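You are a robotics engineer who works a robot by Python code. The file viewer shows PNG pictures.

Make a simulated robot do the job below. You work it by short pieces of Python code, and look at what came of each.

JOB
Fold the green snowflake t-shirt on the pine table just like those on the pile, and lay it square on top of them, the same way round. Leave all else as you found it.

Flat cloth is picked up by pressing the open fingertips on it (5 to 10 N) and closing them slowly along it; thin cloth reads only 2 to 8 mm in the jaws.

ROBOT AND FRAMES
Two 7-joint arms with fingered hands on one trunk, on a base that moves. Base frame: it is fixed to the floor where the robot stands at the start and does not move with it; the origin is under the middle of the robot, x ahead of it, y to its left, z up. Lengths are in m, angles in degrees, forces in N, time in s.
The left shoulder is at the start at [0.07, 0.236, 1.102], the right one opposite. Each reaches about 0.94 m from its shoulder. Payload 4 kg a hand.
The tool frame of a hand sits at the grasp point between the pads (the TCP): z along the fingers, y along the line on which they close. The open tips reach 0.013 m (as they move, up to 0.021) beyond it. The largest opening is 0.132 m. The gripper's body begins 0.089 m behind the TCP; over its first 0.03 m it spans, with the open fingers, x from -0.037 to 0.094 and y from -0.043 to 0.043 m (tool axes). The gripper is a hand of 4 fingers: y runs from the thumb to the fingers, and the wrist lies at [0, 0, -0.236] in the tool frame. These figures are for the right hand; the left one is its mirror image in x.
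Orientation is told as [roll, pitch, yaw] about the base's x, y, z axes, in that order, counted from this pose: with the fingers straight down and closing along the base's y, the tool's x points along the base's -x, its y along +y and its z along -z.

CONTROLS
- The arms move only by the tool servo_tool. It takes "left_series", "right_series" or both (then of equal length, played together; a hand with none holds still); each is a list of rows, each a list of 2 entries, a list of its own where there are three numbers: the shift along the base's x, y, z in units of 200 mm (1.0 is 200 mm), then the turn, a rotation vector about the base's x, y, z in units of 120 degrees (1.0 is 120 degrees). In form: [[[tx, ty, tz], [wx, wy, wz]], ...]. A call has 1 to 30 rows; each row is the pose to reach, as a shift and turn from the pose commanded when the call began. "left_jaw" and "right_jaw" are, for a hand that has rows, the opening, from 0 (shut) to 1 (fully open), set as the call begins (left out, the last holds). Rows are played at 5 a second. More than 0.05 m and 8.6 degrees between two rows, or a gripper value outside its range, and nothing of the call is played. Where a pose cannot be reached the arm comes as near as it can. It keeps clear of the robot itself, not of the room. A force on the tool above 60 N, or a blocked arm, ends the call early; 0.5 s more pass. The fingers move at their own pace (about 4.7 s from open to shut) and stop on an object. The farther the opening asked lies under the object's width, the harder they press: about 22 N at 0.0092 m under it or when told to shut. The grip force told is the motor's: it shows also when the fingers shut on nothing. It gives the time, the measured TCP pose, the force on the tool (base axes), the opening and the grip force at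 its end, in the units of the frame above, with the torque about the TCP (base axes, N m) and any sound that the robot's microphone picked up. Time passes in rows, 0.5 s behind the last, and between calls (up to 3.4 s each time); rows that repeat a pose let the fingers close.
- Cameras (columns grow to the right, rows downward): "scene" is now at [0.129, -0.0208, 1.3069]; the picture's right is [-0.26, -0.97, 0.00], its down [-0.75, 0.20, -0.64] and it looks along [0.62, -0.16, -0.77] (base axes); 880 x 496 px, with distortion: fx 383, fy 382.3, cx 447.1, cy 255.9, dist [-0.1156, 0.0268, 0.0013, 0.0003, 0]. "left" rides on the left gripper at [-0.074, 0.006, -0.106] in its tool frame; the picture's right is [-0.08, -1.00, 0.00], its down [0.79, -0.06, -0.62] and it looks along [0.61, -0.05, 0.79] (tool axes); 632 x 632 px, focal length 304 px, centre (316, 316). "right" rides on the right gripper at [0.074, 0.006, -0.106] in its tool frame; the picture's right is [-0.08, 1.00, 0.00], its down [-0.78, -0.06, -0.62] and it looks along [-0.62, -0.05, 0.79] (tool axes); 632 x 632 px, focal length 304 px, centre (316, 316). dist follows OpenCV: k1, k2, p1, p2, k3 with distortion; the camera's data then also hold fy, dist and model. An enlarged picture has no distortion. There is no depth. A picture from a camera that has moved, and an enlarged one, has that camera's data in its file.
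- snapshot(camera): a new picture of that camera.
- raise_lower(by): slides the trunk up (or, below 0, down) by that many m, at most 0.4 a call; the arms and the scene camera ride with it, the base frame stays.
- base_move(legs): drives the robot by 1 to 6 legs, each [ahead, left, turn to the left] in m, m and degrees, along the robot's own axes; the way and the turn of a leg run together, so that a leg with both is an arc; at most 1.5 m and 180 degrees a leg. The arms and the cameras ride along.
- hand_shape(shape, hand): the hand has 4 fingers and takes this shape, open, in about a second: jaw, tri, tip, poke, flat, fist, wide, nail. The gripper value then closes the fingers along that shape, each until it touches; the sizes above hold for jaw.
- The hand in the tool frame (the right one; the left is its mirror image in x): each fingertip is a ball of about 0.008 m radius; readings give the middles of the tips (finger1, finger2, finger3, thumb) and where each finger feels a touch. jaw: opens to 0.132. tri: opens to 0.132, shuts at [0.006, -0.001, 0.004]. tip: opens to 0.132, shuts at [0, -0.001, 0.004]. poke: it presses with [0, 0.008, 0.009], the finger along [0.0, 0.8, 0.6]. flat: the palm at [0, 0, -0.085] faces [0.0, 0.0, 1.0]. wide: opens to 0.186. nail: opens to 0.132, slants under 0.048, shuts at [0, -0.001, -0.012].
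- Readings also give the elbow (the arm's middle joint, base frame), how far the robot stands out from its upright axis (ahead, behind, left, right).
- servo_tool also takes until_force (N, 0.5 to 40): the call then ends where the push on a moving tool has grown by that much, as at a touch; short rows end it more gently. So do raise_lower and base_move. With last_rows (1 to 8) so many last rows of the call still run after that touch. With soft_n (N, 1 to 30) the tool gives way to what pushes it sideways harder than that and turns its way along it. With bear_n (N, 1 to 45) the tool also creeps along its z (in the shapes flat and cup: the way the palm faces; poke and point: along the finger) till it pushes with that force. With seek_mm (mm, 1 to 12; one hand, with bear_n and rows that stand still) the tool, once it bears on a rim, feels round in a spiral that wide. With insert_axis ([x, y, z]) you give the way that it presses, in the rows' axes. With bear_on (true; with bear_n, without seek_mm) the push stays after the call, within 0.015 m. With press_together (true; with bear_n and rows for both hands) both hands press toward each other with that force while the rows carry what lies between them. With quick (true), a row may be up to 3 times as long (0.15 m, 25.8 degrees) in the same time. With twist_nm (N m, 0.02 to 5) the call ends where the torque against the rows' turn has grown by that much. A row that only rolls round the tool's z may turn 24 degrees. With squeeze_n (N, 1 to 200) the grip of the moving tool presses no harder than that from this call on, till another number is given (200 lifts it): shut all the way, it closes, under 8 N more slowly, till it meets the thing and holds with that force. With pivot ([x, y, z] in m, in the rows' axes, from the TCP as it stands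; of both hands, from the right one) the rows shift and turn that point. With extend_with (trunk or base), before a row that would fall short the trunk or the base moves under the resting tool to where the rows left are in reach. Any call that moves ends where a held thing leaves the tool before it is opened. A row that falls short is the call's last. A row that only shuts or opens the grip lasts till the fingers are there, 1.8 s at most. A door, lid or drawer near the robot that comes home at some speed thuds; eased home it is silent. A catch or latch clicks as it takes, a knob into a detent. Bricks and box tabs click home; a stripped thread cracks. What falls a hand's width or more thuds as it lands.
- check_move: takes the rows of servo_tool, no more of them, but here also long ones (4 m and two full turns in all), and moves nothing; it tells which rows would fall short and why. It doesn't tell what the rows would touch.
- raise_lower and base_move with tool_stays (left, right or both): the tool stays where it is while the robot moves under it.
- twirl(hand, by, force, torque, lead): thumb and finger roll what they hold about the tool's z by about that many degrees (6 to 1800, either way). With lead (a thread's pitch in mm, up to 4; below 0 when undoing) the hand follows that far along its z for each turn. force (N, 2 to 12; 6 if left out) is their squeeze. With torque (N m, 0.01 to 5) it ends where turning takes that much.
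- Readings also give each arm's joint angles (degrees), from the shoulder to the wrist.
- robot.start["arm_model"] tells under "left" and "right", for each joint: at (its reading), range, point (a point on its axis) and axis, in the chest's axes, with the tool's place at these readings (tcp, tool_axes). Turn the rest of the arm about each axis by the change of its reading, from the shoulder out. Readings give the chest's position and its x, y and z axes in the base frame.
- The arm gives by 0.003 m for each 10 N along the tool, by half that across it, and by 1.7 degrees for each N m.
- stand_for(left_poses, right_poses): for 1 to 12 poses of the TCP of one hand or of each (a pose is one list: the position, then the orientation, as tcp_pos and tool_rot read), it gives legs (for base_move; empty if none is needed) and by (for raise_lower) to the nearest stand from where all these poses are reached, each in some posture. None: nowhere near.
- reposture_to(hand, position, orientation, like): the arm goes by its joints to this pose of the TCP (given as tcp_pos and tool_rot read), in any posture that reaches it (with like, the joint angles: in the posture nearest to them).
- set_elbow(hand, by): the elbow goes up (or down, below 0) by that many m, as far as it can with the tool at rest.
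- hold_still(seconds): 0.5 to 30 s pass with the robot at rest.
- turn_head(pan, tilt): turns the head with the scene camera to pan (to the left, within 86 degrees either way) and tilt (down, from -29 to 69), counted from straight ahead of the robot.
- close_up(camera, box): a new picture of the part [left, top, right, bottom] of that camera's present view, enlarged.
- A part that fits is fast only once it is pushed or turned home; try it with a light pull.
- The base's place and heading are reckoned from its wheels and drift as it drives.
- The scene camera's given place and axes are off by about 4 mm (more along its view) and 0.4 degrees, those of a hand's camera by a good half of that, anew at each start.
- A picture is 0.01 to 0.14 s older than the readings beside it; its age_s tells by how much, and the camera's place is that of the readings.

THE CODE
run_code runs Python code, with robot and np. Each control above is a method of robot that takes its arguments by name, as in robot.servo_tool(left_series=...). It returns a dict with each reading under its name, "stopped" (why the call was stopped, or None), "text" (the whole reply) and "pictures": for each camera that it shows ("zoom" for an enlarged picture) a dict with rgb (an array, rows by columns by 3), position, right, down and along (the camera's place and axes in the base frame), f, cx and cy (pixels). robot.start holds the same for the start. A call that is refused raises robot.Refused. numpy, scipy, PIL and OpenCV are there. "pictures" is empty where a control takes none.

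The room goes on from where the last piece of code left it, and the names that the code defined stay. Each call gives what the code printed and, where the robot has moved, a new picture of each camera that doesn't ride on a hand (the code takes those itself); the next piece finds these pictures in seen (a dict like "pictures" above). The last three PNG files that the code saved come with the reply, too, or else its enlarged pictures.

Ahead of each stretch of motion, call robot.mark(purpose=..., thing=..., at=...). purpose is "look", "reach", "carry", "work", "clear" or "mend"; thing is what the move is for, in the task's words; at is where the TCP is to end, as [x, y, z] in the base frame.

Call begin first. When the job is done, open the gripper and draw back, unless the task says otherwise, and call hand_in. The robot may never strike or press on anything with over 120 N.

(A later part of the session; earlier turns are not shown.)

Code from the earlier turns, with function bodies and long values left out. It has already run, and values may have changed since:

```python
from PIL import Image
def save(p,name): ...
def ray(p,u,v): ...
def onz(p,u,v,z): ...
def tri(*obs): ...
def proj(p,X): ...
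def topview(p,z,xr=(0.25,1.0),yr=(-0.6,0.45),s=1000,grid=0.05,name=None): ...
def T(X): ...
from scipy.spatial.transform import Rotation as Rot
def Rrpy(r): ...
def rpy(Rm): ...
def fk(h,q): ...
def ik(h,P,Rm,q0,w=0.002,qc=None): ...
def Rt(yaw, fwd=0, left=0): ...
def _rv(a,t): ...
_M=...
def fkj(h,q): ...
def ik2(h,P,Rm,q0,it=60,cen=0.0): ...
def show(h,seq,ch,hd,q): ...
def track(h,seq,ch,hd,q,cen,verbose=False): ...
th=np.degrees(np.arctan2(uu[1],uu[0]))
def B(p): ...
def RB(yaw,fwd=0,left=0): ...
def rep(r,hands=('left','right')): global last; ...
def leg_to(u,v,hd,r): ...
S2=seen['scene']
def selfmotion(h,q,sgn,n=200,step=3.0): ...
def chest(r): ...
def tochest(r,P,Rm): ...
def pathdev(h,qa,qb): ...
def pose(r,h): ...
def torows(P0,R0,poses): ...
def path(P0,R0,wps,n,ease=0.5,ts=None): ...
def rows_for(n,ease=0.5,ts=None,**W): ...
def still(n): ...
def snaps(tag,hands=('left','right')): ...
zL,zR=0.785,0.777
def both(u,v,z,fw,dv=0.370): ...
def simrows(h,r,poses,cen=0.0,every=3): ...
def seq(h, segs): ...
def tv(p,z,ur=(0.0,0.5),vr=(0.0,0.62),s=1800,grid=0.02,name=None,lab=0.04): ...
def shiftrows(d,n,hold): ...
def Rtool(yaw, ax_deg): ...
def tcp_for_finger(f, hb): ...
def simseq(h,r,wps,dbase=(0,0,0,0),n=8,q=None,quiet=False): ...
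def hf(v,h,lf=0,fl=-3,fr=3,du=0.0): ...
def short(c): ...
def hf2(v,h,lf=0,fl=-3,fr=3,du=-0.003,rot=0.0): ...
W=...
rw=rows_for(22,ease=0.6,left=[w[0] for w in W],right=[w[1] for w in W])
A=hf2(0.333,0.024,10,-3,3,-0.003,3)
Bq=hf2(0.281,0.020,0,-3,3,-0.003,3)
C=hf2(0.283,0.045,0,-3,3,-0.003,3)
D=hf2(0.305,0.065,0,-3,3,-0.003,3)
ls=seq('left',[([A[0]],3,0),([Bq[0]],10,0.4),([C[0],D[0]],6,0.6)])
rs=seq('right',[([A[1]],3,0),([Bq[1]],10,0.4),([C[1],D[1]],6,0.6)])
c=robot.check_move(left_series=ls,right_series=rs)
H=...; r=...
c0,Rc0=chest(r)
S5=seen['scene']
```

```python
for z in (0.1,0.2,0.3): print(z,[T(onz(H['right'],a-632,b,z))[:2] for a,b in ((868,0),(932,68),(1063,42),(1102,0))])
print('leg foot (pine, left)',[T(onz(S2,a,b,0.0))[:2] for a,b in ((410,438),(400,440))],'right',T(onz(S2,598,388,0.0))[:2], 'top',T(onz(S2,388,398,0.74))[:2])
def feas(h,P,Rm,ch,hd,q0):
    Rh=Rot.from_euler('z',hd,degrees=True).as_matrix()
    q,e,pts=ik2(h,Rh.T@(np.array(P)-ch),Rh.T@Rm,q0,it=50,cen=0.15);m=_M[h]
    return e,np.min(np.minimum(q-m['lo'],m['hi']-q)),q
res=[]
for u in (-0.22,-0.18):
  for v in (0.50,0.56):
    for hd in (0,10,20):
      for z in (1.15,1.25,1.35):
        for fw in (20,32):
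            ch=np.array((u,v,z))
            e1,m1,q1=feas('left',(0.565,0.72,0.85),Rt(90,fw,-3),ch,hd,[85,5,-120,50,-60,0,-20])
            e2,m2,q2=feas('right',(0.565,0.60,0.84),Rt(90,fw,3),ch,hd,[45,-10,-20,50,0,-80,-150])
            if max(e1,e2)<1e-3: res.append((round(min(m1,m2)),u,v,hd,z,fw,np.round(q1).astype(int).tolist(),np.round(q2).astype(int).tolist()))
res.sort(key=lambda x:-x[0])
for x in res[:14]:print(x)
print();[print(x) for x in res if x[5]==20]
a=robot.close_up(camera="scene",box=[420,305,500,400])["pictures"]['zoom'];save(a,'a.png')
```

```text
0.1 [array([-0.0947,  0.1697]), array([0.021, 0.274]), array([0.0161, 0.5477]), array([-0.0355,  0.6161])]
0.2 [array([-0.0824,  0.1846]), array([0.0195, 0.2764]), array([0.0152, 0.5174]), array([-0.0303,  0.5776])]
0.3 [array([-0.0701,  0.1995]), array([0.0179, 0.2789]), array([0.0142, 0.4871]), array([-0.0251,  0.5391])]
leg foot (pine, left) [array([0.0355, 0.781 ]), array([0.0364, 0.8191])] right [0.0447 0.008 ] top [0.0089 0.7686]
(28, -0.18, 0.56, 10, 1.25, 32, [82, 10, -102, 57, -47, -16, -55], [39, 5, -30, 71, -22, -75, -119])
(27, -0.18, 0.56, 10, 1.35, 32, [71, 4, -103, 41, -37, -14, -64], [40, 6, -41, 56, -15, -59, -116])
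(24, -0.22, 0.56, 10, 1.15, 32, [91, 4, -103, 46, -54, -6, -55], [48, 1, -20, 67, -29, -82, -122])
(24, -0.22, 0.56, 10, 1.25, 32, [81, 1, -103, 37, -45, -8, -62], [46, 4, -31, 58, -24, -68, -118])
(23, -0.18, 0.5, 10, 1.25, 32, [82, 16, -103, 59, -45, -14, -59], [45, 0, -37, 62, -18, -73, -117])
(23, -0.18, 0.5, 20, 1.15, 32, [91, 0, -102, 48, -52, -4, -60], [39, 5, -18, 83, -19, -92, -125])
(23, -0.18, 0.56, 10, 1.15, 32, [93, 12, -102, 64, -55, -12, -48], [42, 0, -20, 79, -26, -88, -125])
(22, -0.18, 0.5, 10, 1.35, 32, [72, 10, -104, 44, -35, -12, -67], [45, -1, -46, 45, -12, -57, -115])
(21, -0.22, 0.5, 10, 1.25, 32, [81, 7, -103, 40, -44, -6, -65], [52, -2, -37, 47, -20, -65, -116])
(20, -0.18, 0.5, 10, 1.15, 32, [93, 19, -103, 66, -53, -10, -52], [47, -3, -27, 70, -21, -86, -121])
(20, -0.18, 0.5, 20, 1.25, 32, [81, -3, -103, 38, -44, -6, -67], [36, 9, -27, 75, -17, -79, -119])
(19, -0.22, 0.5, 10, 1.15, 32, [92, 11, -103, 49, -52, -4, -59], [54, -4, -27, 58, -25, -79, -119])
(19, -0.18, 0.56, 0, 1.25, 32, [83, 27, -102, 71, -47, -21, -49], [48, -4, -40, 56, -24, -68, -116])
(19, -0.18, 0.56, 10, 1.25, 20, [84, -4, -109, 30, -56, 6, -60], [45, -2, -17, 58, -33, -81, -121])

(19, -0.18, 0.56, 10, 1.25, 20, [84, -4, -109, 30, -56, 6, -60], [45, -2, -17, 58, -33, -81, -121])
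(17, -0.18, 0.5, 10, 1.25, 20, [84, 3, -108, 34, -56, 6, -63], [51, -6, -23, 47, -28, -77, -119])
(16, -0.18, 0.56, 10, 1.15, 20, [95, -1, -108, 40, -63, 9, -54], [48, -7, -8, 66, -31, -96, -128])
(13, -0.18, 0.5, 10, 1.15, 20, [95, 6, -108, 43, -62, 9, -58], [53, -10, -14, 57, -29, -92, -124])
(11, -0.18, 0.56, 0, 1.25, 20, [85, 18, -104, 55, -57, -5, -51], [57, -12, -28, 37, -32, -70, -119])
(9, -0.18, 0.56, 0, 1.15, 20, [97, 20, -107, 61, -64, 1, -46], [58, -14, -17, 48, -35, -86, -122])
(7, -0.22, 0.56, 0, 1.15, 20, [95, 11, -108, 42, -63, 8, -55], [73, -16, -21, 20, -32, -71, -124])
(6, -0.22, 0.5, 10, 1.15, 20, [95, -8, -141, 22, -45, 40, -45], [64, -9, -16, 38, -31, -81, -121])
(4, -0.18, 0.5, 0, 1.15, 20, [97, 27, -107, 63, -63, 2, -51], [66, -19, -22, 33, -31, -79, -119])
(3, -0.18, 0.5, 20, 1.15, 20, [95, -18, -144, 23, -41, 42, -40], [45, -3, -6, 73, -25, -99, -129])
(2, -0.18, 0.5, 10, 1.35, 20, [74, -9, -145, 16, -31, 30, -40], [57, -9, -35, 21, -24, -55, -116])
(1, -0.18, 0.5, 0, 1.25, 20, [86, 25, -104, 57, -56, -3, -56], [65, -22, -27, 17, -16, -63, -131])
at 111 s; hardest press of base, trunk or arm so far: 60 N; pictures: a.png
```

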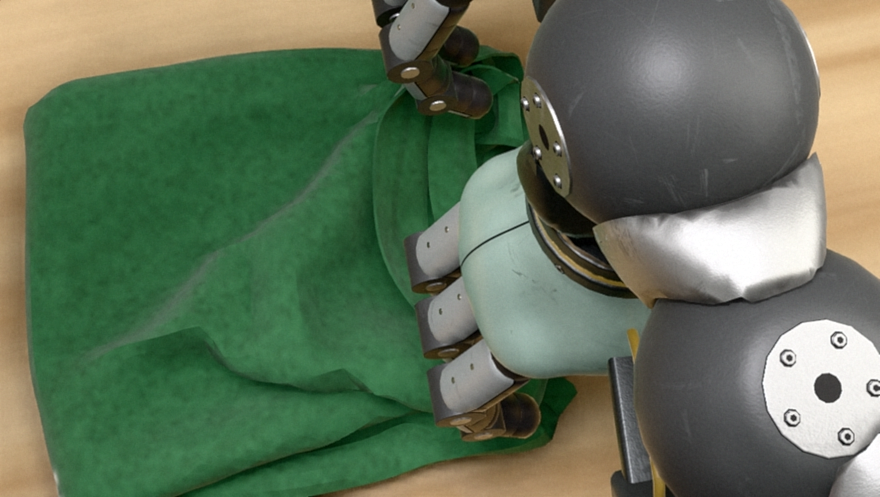

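```python
def elbowpath(h,r,rows):
    P0,R0=pose(r,h);q=np.array(r[h+'_joint angles']);c,Rc=chest(r);out=[]
    p_,R_,_,_=fkj(h,q);Pm=Rc@p_+c;Rm0=Rc@R_
    for t,w in rows:
        P=Pm+np.array(t)*0.2;Rm=Rot.from_rotvec(np.array(w)*120,degrees=True).as_matrix()@Rm0
        q,e,pts=ik2(h,Rc.T@(P-c),Rc.T@Rm,q,it=30);out.append(T(Rc@pts[3]+c))
    return np.array(out),q
for lf in (8,14):
    D=hf2(0.30,0.07,lf,-3,4,-0.003,3)
    rs=seq('right',[([D[1]],6,0.5)]);ls=seq('left',[([hf2(0.30,0.07,0,-3,4,-0.003,3)[0]],6,0.5)])
    e,q=elbowpath('right',r,rs);print(lf,np.round(e[:,1],3),np.round(q),short(robot.check_move(left_series=ls,right_series=rs)))
```

```text
8 [0.113 0.119 0.126 0.134 0.141 0.146] [ -14.   11.  -30.  126.   32. -103.  -91.] ['every row is in reach']
14 [0.117 0.131 0.149 0.169 0.186 0.198] [ -18.    2.  -21.  126.   35. -103. -104.] ['every row is in reach']
at 111 s; hardest press of base, trunk or arm so far: 60 N; pictures: scene
```

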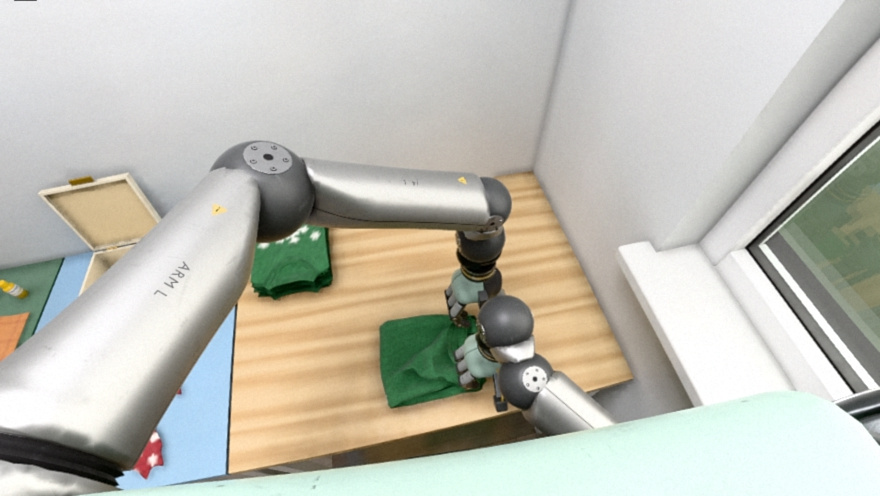

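```python
q=simseq('right',r,[A[1],Bq[1],(B((0.0853,0.2859,0.833)),Rrpy([0.9,-2.4,10.3]))],q=np.array([-17.9,1.2,-27.9,117.7,38.6,-94.0,-103.0]))
print('real',r['right_joint angles'])
if abs(q[1]-17.2)<6:
    D=hf2(0.30,0.068,12,-3,4,-0.003,3)
    rs=seq('right',[([D[1]],6,0.5)]);ls=seq('left',[([hf2(0.30,0.068,0,-3,4,-0.003,3)[0]],6,0.5)])
    robot.mark(purpose="mend",thing="right elbow away from the window sill",at=B((0.09,0.38,0.856)).tolist())
    r=robot.servo_tool(left_series=ls,right_series=rs);rep(r)
    if r['stopped'] is None:
        leg=leg_to(-0.235,0.51,-5,r);leg[2]=0.0;print(leg)
        r=robot.base_move(legs=[leg]);rep(r)
    H=snaps('h21')
    Zc=robot.close_up(camera="scene",box=[390,275,610,425])["pictures"]['zoom'];save(Zc,'zc.png')
```

```text
right [0.09  0.33  0.812] [-15   4 -31 117  39 -96 -99] 0.0 elbow [-0.25  0.18  1.01] wrist [0.08 0.29 1.04]
   right [0.09  0.278 0.808] [-10  17 -39 117  38 -98 -88] 0.0 elbow [-0.23  0.11  1.02] wrist [0.08 0.28 1.04]
   right [0.085 0.286 0.833] [  -8   19  -41  121   37 -103  -84] 0.0 elbow [-0.22  0.1   1.02] wrist [0.08 0.28 1.07]
real [-10.2, 17.2, -37.5, 122.0, 29.5, -102.5, -80.0]
t 113.2 stopped None base [0.1699, -0.0663, 8.7] chest z 1.3521
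  left T [0.2071 0.2975 0.868 ] rot [-0.1, 3.1, 10.3] F [0.0, 0.2, 0.0] w 0.0274 g 0.1 
     q [84.8, -9.2, -116.8, 74.8, -63.6, 4.6, -92.8] elbow [0.1811 0.5497 1.3079]
  right T [0.0895 0.2973 0.8556] rot [12.1, -3.1, 9.9] F [0.5, 0.0, -0.6] w 0.0272 g 0.1 
     q [-17.5, 4.6, -23.9, 126.0, 33.7, -102.5, -100.2] elbow [-0.2637  0.1823  1.012 ]
[-0.007014573364225925, 0.07641879407279574, 0.0]
t 114.8 stopped None base [0.1537, 0.0035, 8.4] chest z 1.352
  left T [0.2061 0.3738 0.8675] rot [-0.2, 3.0, 10.4] F [-0.2, 0.3, 0.0] w 0.0274 g 0.1 
     q [84.8, -9.2, -116.8, 74.6, -63.5, 4.5, -92.8] elbow [0.18   0.6262 1.307 ]
  right T [0.0878 0.3739 0.8557] rot [12.0, -3.1, 9.9] F [0.6, 0.0, -0.1] w 0.0272 g 0.0 
     q [-17.5, 4.7, -23.9, 126.0, 33.6, -102.5, -100.1] elbow [-0.265   0.2588  1.0119]
at 115 s; hardest press of base, trunk or arm so far: 60 N; pictures: scene, h21.png, zc.png
```

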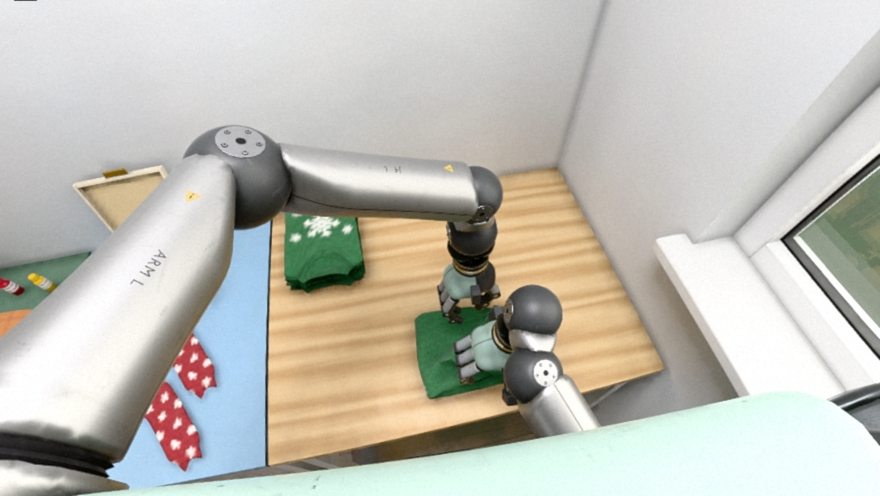

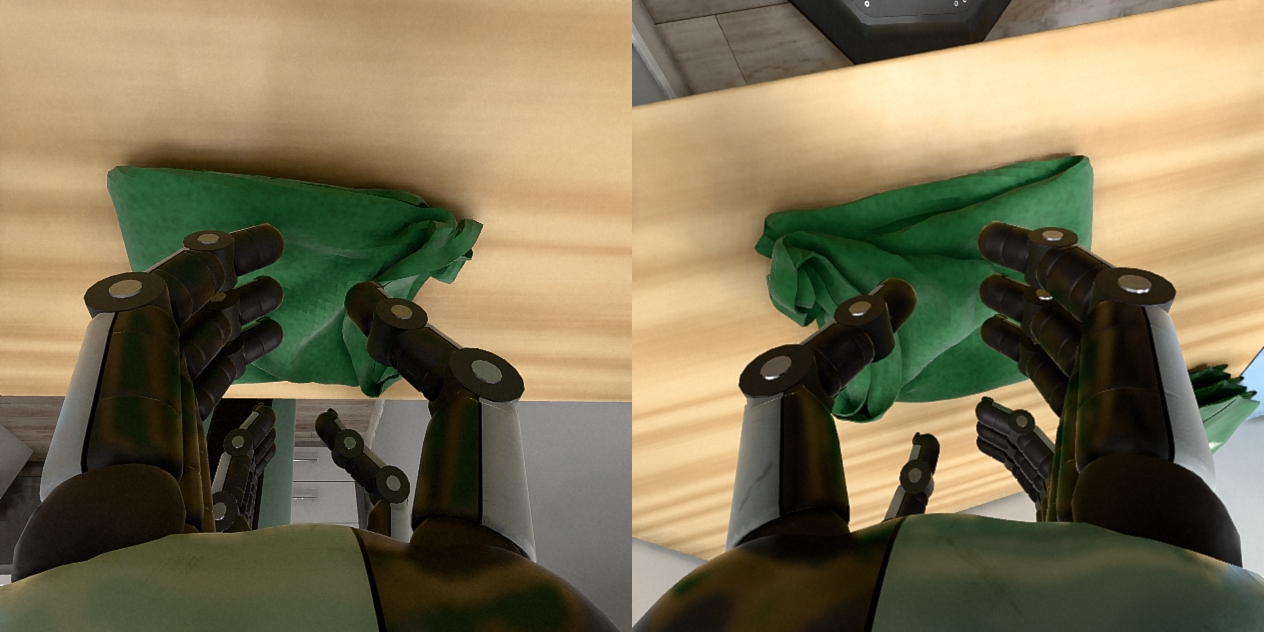

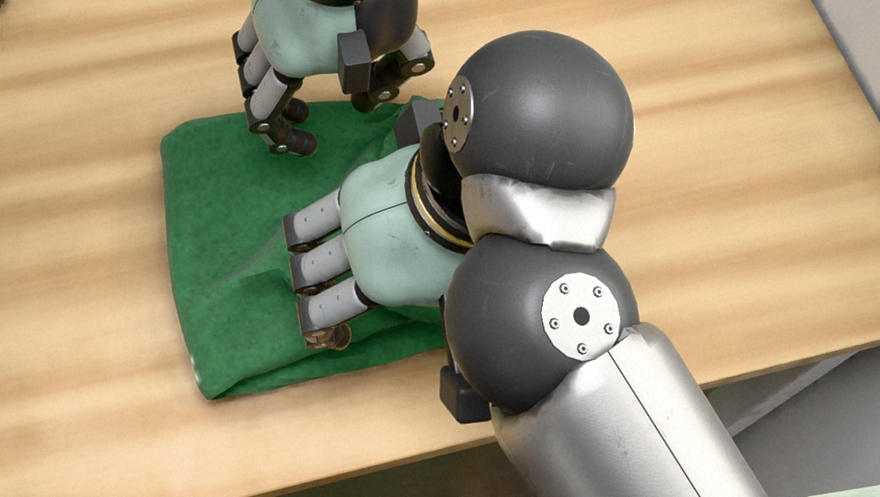

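```python
a=robot.close_up(camera="left",box=[300,180,520,400])["pictures"]['zoom']
b=robot.close_up(camera="right",box=[100,195,330,425])["pictures"]['zoom']
Image.fromarray(np.hstack([a['rgb'],b['rgb']])).save('h21z.png')
H21=H;Ha,Hb=a,b
```

```text
at 115 s; hardest press of base, trunk or arm so far: 60 N; pictures: h21z.png
```

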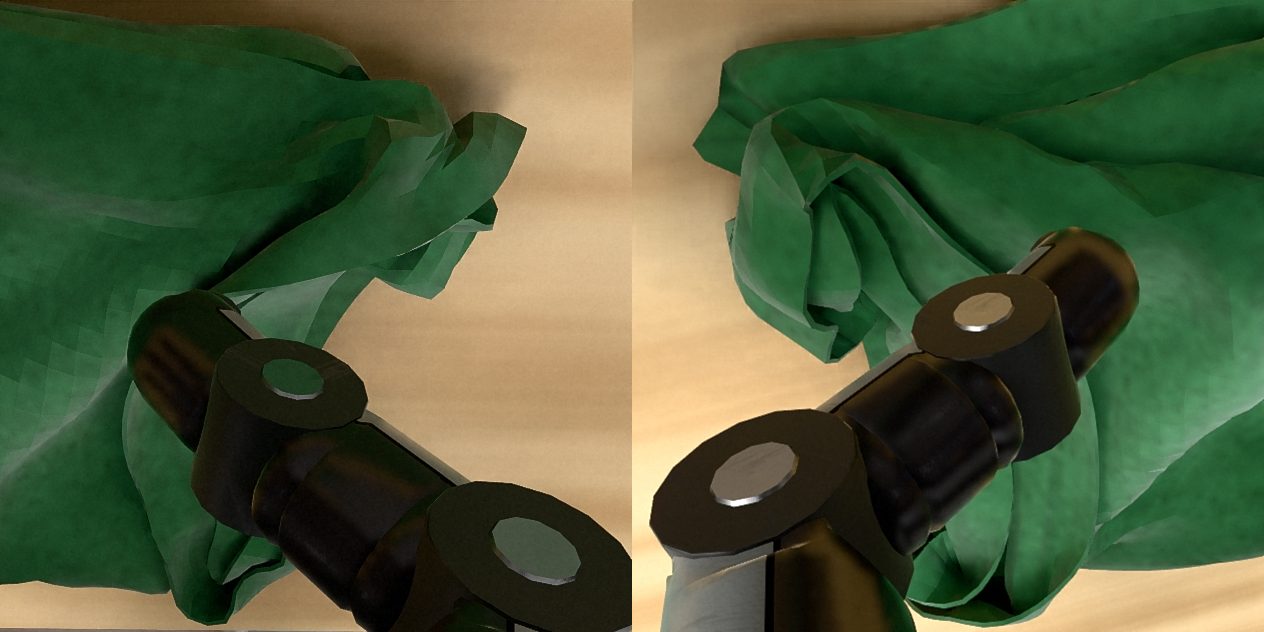

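```python
def fing(f,hb,Rm,op):  # TCP so that the right middle fingertip's bottom is hb above the table at f
    return B((f[0],f[1],0.775+hb+0.008))-Rm@np.array([0,op/2+0.008,0.005])
op=0.085;Rs=RB(0,2,-6)
pA=fing((0.152,0.378),0.07,Rs,op);pB=fing((0.152,0.378),0.017,Rs,op)
pC=fing((0.150,0.31),0.013,Rs,op);pD=fing((0.149,0.268),0.010,Rs,op);pE=fing((0.149,0.26),0.06,Rs,op)
print([T(p) for p in (pA,pB,pD,pE)])
rs=seq('right',[([(B((0.10,0.34,0.86)),RB(0,3,4)),(pA,Rs)],11,0.6),([(pB,Rs)],5,0.8)])
ls=seq('left',[([(B((0.235,0.47,0.885)),RB(0,-5,0))],9,0.7),([(B((0.235,0.47,0.885)),RB(0,-5,0))],7,0)])
rs_all=seq('right',[([(B((0.10,0.34,0.86)),RB(0,3,4)),(pA,Rs)],8,0.6),([(pB,Rs)],3,0.8),([(pC,Rs),(pD,Rs)],8,0.4),([(pE,Rs)],3,0.5)])
e,q=elbowpath('right',r,rs_all);print(np.round(e[:,1],2),np.round(q))
c=robot.check_move(left_series=ls,right_series=rs);print(short(c))
print(short(robot.check_move(left_series=ls+[ls[-1]]*(len(rs_all)-len(ls)),right_series=rs_all)))
```

```text
[array([0.1518, 0.3283, 0.8632]), array([0.1518, 0.3283, 0.8102]), array([0.1488, 0.2183, 0.8032]), array([0.1488, 0.2103, 0.8532])]
[0.25 0.23 0.22 0.2  0.19 0.19 0.18 0.18 0.19 0.19 0.2  0.19 0.19 0.19
 0.19 0.2  0.2  0.2  0.2  0.2  0.19 0.18] [  -7.   15.  -14.  117.   24. -107. -102.]
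['every row is in reach']
['every row is in reach']
at 115 s; hardest press of base, trunk or arm so far: 60 N; pictures: scene
```

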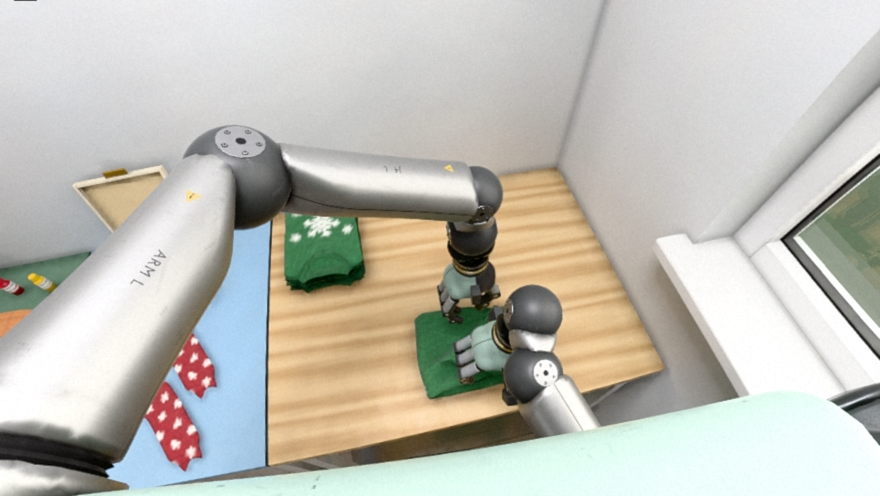

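```python
robot.mark(purpose="mend",thing="green t-shirt, turned-back hem",at=pE.tolist())
r=robot.servo_tool(left_series=ls,right_series=rs,right_jaw=op/0.132);rep(r)
H=snaps('h22')
a=robot.close_up(camera="left",box=[380,200,630,450])["pictures"]['zoom']
b=robot.close_up(camera="right",box=[170,130,500,460])["pictures"]['zoom']
Image.fromarray(np.hstack([a['rgb'],b['rgb']])).save('h22z.png')
```

```text
t 118.4 stopped None base [0.1538, 0.0033, 8.4] chest z 1.3518
  left T [0.2349 0.4694 0.8848] rot [0.1, 4.8, 13.4] F [-0.1, 0.2, 0.3] w 0.0274 g 0.1 
     q [88.3, 5.9, -116.7, 86.0, -63.5, 4.7, -94.7] elbow [0.1993 0.7151 1.3279]
  right T [0.1515 0.3279 0.8105] rot [-5.7, -1.8, 13.6] F [-0.2, 0.1, 0.4] w 0.0822 g 0.1 
     q [-1.7, 14.1, -33.5, 109.6, 23.1, -102.2, -83.0] elbow [-0.1768  0.1976  1.0111]
at 118 s; hardest press of base, trunk or arm so far: 60 N; pictures: scene, h22.png, h22z.png
```

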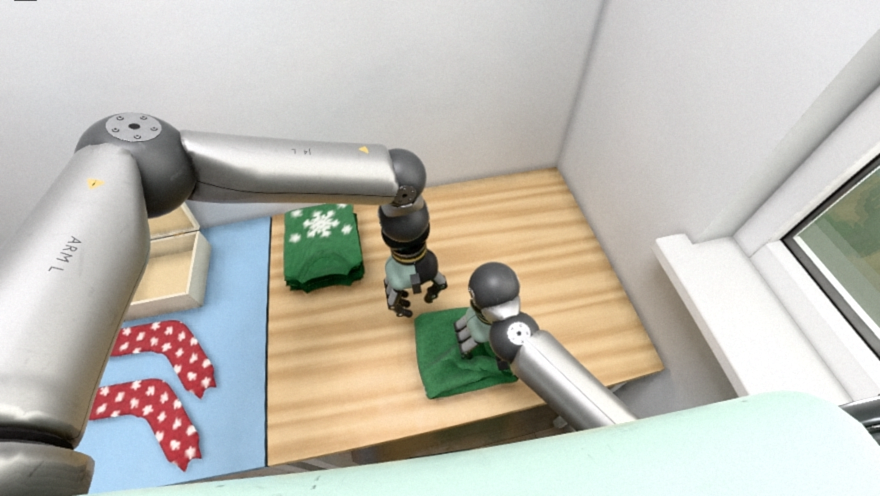

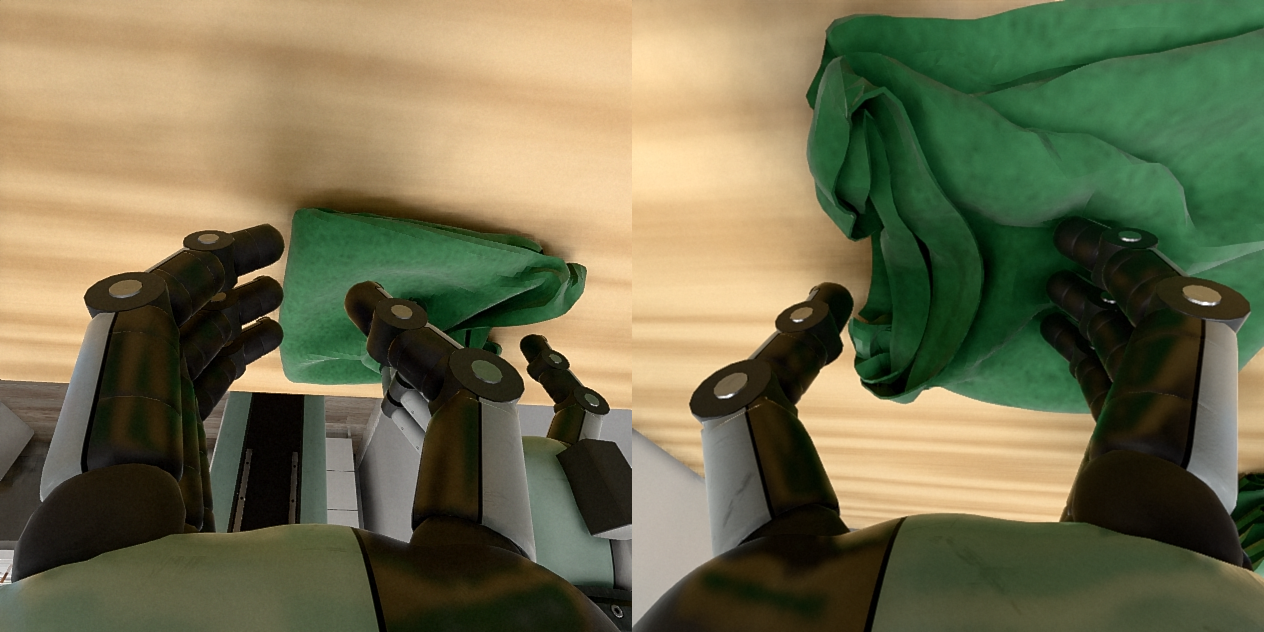

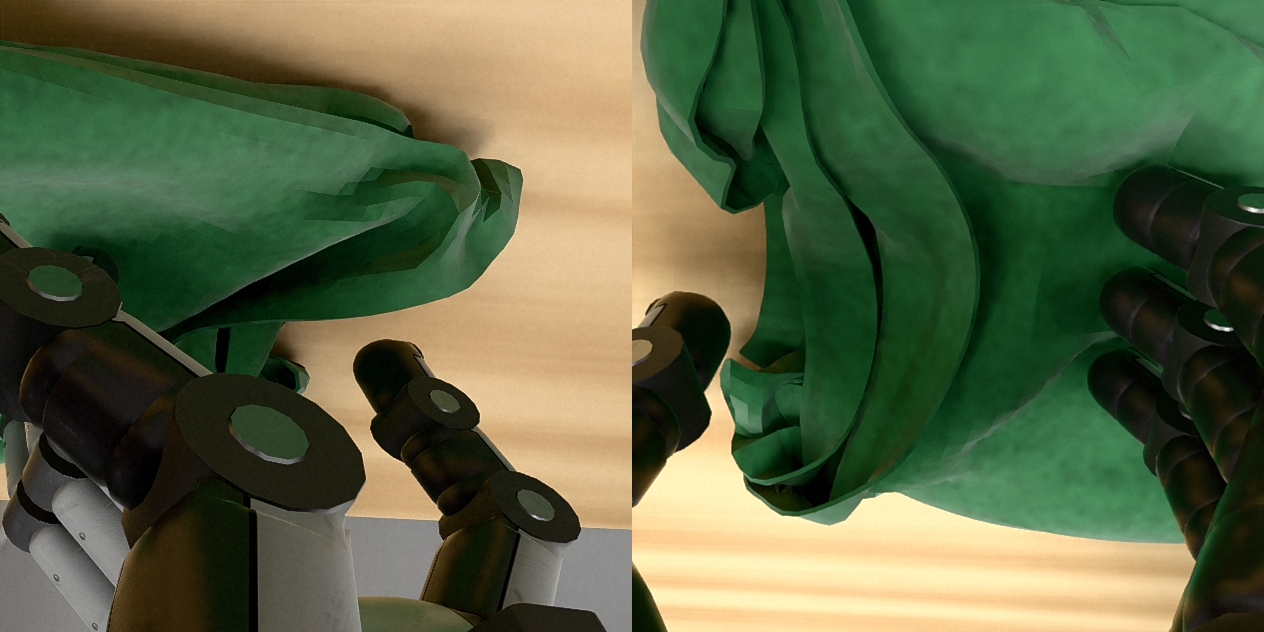

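```python
pB2=fing((0.152,0.355),0.018,Rs,op);pC=fing((0.151,0.315),0.014,Rs,op);pD=fing((0.150,0.268),0.010,Rs,op);pE=fing((0.150,0.262),0.065,Rs,op)
rs=seq('right',[([(pB2,Rs),(pC,Rs),(pD,Rs)],15,0.4),([(pE,Rs)],5,0.6)])
e,q=elbowpath('right',r,rs);print(e[:,1].min())
if e[:,1].min()>0.16:
    r=robot.servo_tool(right_series=rs);rep(r,('right',))
    H=snaps('h23')
    a=robot.close_up(camera="left",box=[380,200,630,450])["pictures"]['zoom']
    b=robot.close_up(camera="right",box=[380,130,630,380])["pictures"]['zoom']
    Image.fromarray(np.hstack([a['rgb'],b['rgb']])).save('h23z.png')
    Zc=robot.close_up(camera="scene",box=[390,285,590,415])["pictures"]['zoom']
    tv(Zc,0.785,ur=(0.02,0.32),vr=(0.20,0.56),s=2500,name='tv1.png');
```

```text
0.1855575058474458
t 123.0 stopped None base [0.1538, 0.0033, 8.4] chest z 1.3514
  right T [0.1499 0.2119 0.8579] rot [-6.3, -2.1, 13.7] F [-0.2, 0.1, 0.0] w 0.085 g 0.0 
     q [-6.6, 16.1, -14.6, 117.9, 23.7, -107.7, -100.6] elbow [-0.2029  0.1791  1.0151]
at 123 s; hardest press of base, trunk or arm so far: 60 N; pictures: scene, h23.png, h23z.png, tv1.png
```

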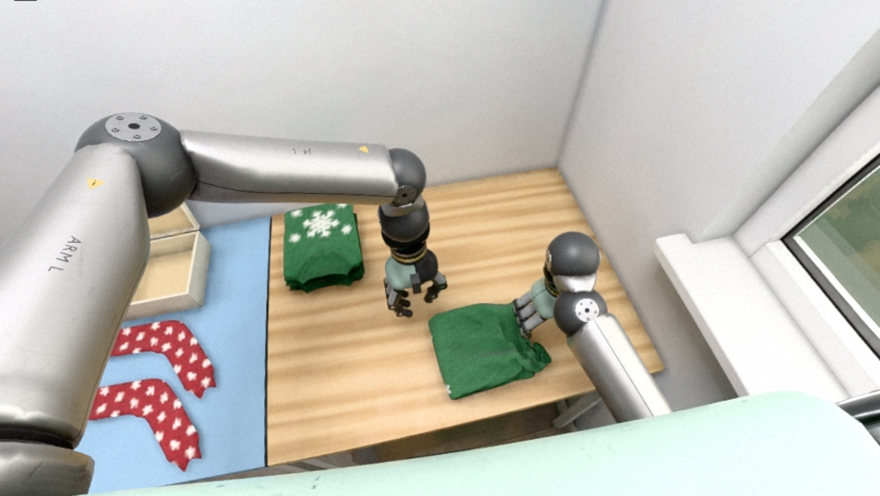

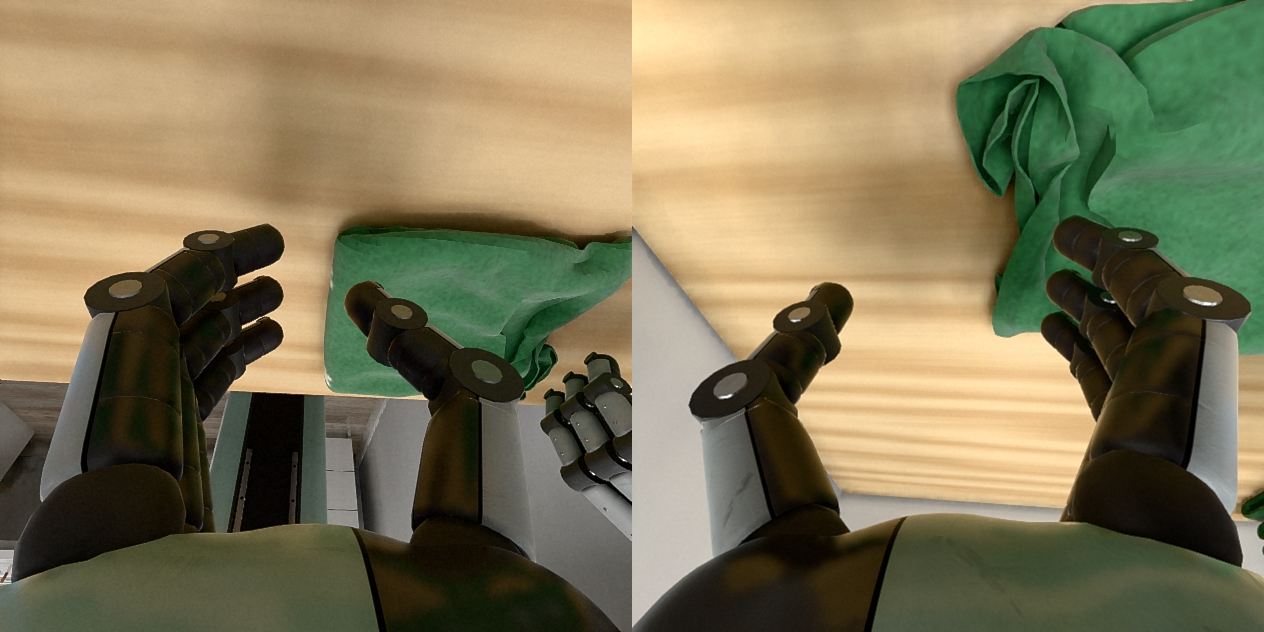

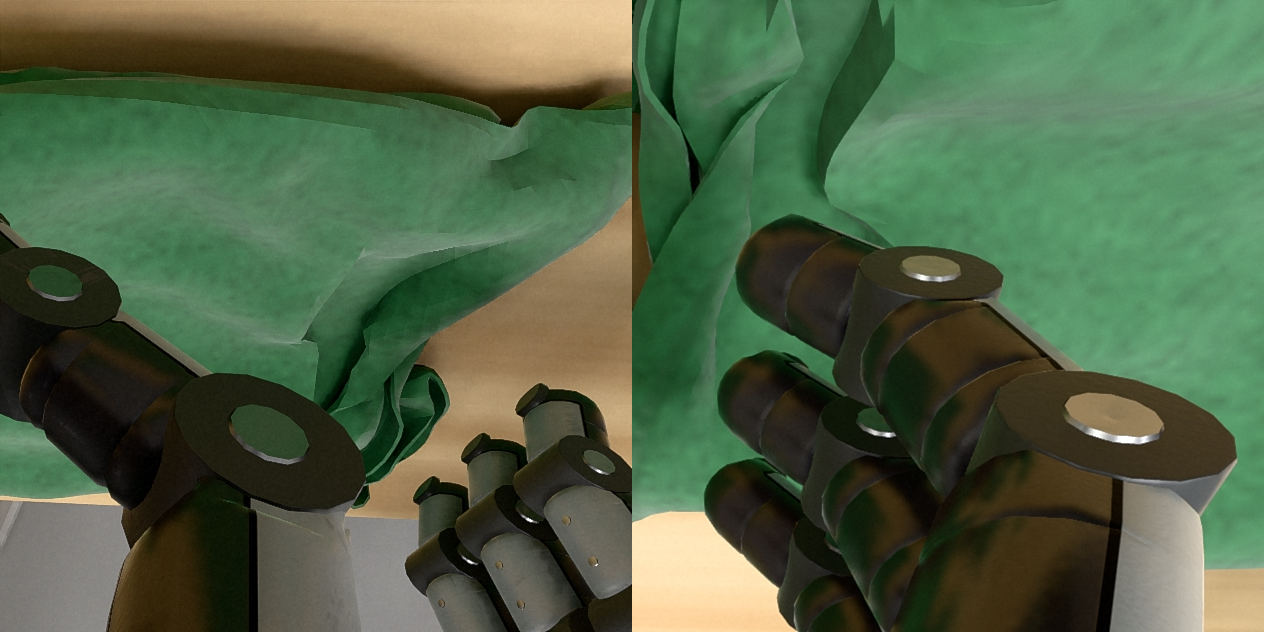

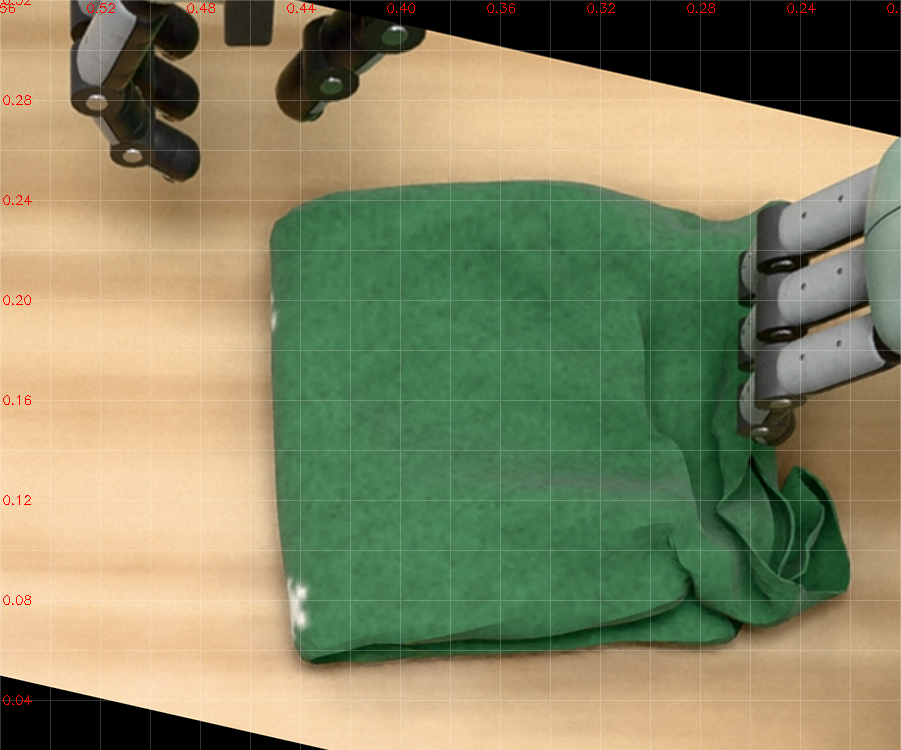

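```python
b=robot.close_up(camera="right",box=[270,0,630,360])["pictures"]['zoom'];save(b,'b.png');Rb=b
a=robot.close_up(camera="scene",box=[490,295,570,385])["pictures"]['zoom'];save(a,'a.png');Sa=a
tv(H['right'],zR+0.012,ur=(0.04,0.28),vr=(0.16,0.40),s=3000,name='tv2.png');
```

```text
at 123 s; hardest press of base, trunk or arm so far: 60 N; pictures: b.png, a.png, tv2.png
```

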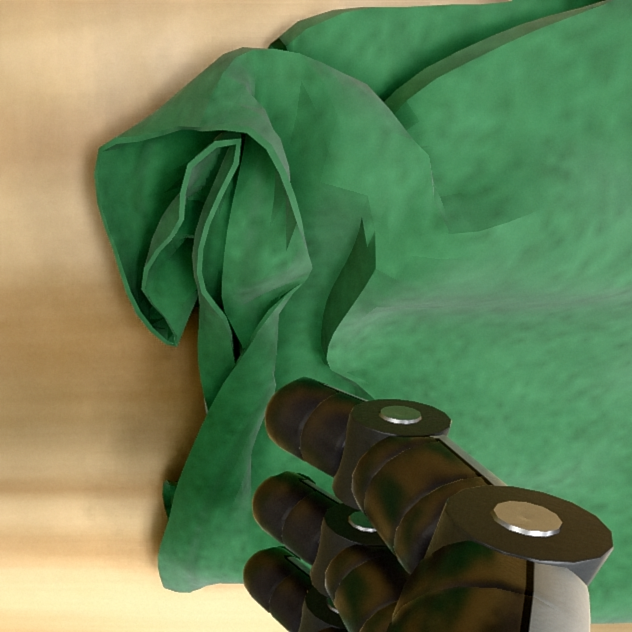

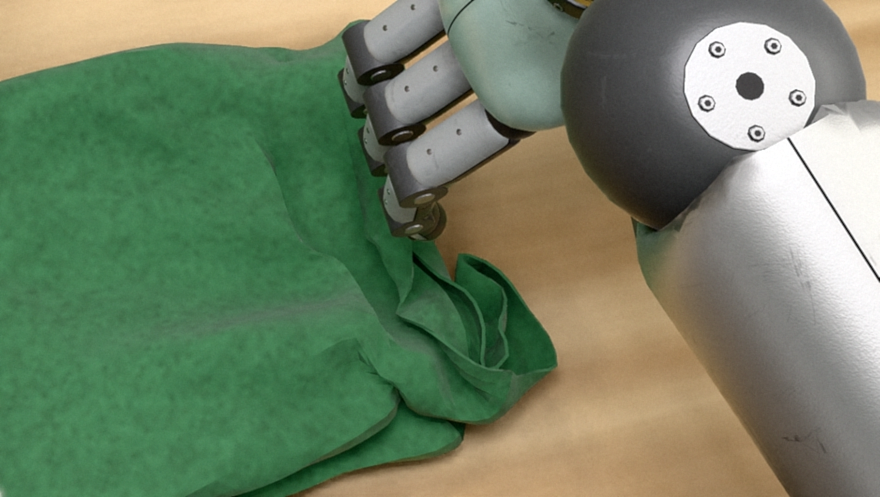

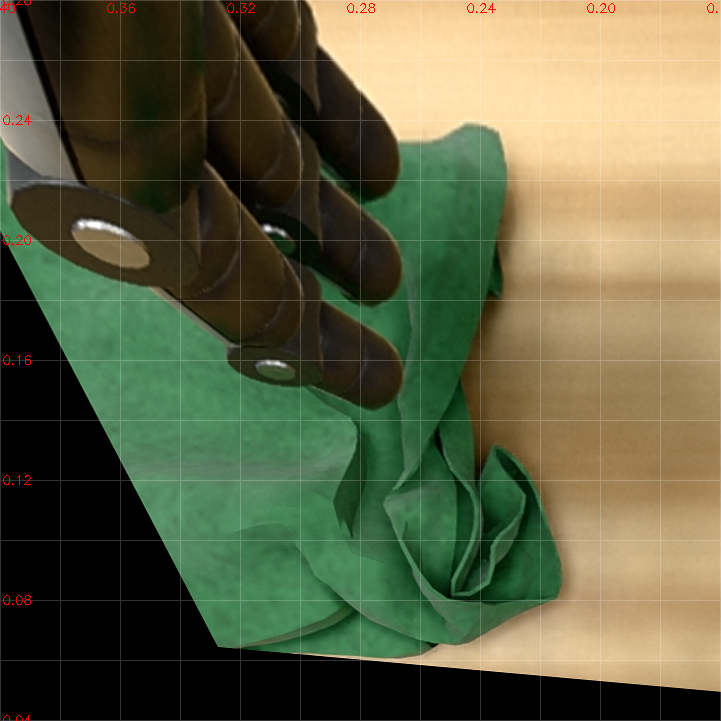

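```python
for n,(p1,p2) in dict(c1=((98,150),(556,368)),c2=((175,345),(462,255)),c3=((308,268),(398,312)),c4=((240,140),(484,366)),sh=((272,45),(465,425)),notch=((386,103),(399,399))).items():
    x,e=tri((Rb,*p1),(Sa,*p2));print(n,T(x),e)
x,e=tri((H['left'],330,380),(Zc,*[float(a) for a in proj(Zc,B((0.077,0.441,0.785)))]));print('flake',T(x),e)
l=robot.close_up(camera="left",box=[300,180,632,420])["pictures"]['zoom'];save(l,'l.png')
```

```text
c1 [0.0849 0.2143 0.7675] [0.003, 0.003]
c2 [0.1383 0.2363 0.7692] [0.0002, 0.0002]
c3 [0.115  0.273  0.7843] [0.0019, 0.0019]
c4 [0.0843 0.2503 0.7947] [0.0029, 0.0029]
sh [0.0683 0.2589 0.7776] [0.0042, 0.0042]
notch [0.0806 0.2839 0.7889] [0.0033, 0.0033]
flake [0.0709 0.4434 0.8095] [0.0009, 0.0009]
at 123 s; hardest press of base, trunk or arm so far: 60 N; pictures: l.png
```

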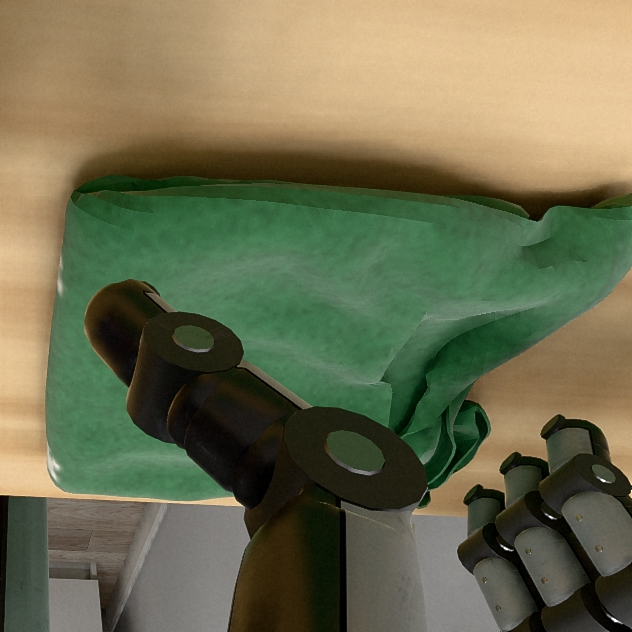

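```python
ls=seq('left',[([(B((0.235,0.469,0.885)),RB(0,-5,0))],4,0),([(B((0.209,0.438,0.862)),RB(0,-3,0))],10,0.7)])
rs=seq('right',[([(B((0.105,0.31,0.86)),RB(0,3,2)),(B((0.091,0.428,0.85)),RB(0,3,0))],14,0.6)])
e,q=elbowpath('right',r,rs);print(np.round(e[:,1],2),np.round(q))
c=robot.check_move(left_series=ls,right_series=rs);print(short(c))
if c['text'].startswith('every row') and e[:,1].min()>0.16:
    robot.mark(purpose="reach",thing="folded green t-shirt, fold edge",at=B((0.091,0.428,0.79)).tolist())
    r=robot.servo_tool(left_series=ls,right_series=rs,left_jaw=0.25,right_jaw=0.25);rep(r)
    H=snaps('h24')
    Zc=robot.close_up(camera="scene",box=[390,285,590,415])["pictures"]['zoom']
    tv(Zc,0.79,ur=(0.02,0.32),vr=(0.18,0.54),s=2500,name='tv1.png');
```

```text
[0.18 0.18 0.19 0.19 0.2  0.2  0.21 0.2  0.2  0.19 0.19 0.2  0.2  0.2 ] [  -3.   14.  -47.  120.   20. -106.  -66.]
['every row is in reach']
t 126.1 stopped None base [0.1538, 0.0033, 8.4] chest z 1.3523
  left T [0.2094 0.4381 0.8627] rot [-0.2, 3.4, 13.4] F [0.4, 0.1, 0.2] w 0.0338 g 0.1 
     q [85.1, 1.4, -117.0, 85.2, -62.4, 0.5, -91.0] elbow [0.195  0.6884 1.309 ]
  right T [0.0913 0.4288 0.8505] rot [0.1, -3.3, 13.6] F [0.2, -0.3, -0.3] w 0.0333 g 0.1 
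     q [-3.2, 14.3, -46.7, 119.9, 19.5, -105.5, -65.6] elbow [-0.1897  0.2037  1.0099]
at 126 s; hardest press of base, trunk or arm so far: 60 N; pictures: scene, h24.png, tv1.png
```

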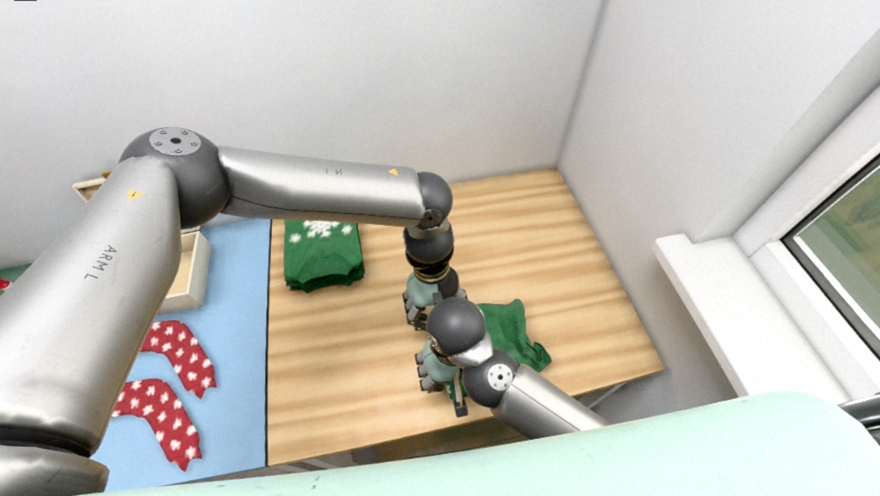

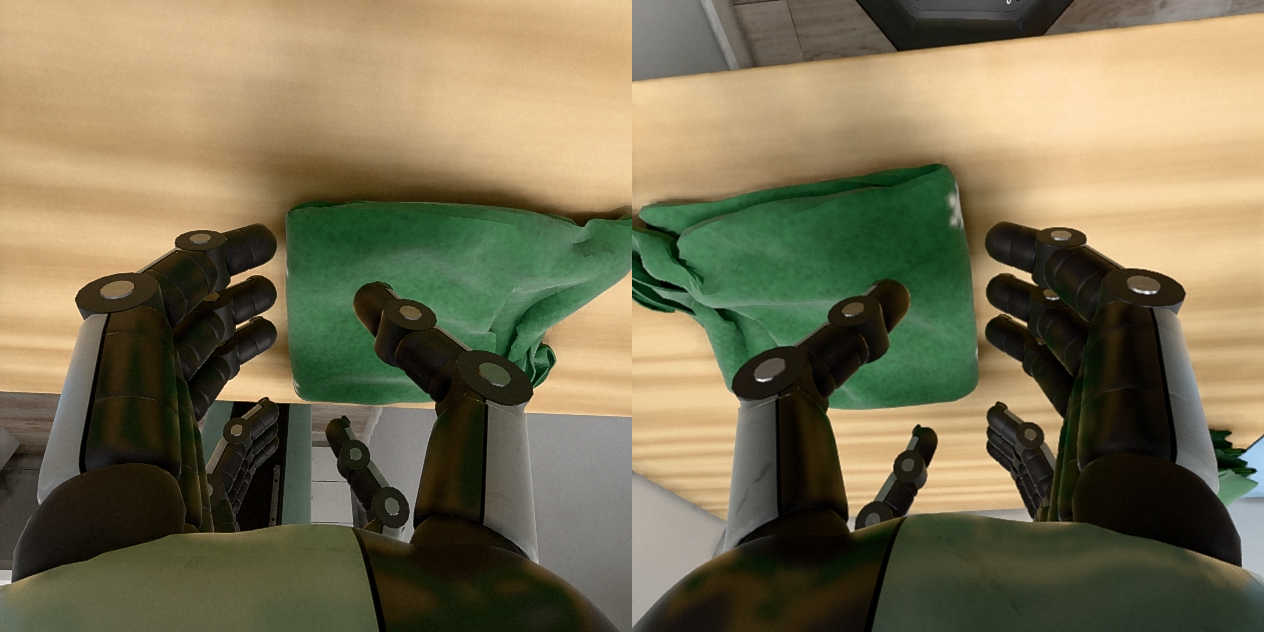

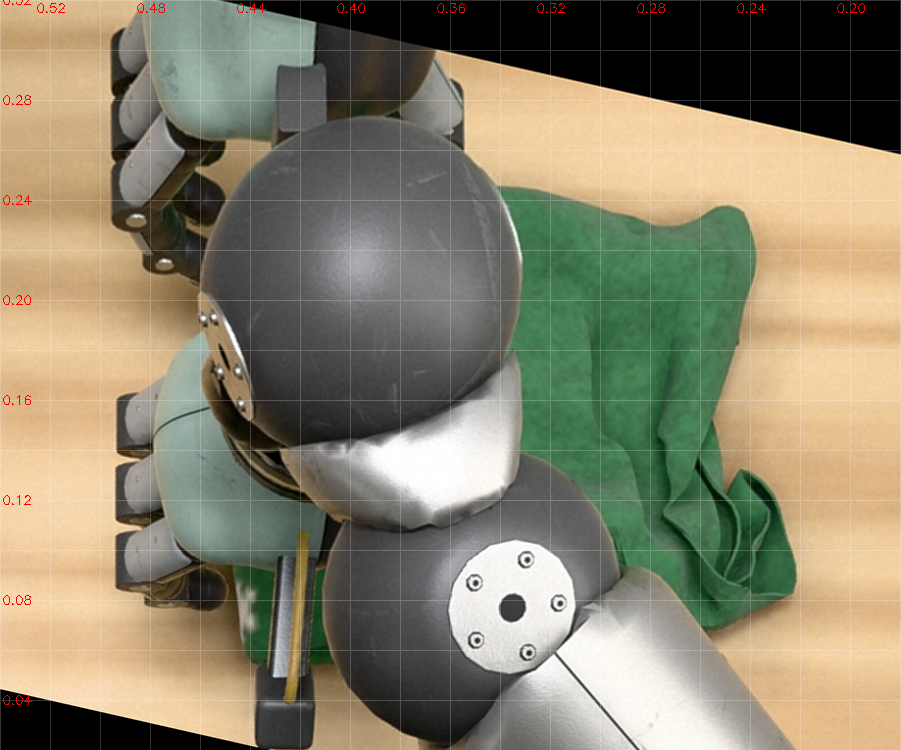

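```python
for px in ((288,212),(286,250),(289,330),(296,392)): print('L',T(onz(H['left'],*px,0.786+0.013)))
for px in ((945,168),(962,215),(972,290),(979,380)): print('R',T(onz(H['right'],px[0]-632,px[1],0.775+0.013)))
print('L side',T(onz(H['left'],340,201,0.786+0.015)),'R side',T(onz(H['right'],900-632,169,0.775+0.008)))
def pair(c,z,ang,tilt,lean=3,half=0.0585,dzR=-0.011):
    # c: middle of the two grips; ang: turn of the pair; tilt: fingers lean along the fold's normal (+ = away from the packet's body after the turn)
    Rz=Rot.from_euler('z',ang,degrees=True).as_matrix();Rth=Rot.from_euler('z',th,degrees=True).as_matrix()
    out=[]
    for s,dz in ((1,0),(-1,dzR)):
        p=np.array([c[0],c[1],0])+Rz@np.array([s*half,0,0])
        out.append((B((p[0],p[1],z+dz)),Rth@Rz@Rt(0,-s*lean,-tilt)))
    return out
print(rpy(pair((0.5,0.66),0.9,90,30)[0][1]),rpy(RB(90,30,-3)))
```

```text
L [0.2195 0.4555 0.799 ]
L [0.1957 0.4564 0.799 ]
L [0.1279 0.4535 0.799 ]
L [0.0478 0.4457 0.799 ]
R [0.0567 0.4304 0.788 ]
R [0.0818 0.4378 0.788 ]
R [0.1341 0.4421 0.788 ]
R [0.2334 0.4459 0.788 ]
L side [0.2285 0.4276 0.801 ] R side [0.0567 0.4069 0.783 ]
[-30.034    2.5978 101.9928] [-30.       3.     103.4939]
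at 126 s; hardest press of base, trunk or arm so far: 60 N; pictures: none, as the robot has not moved
```

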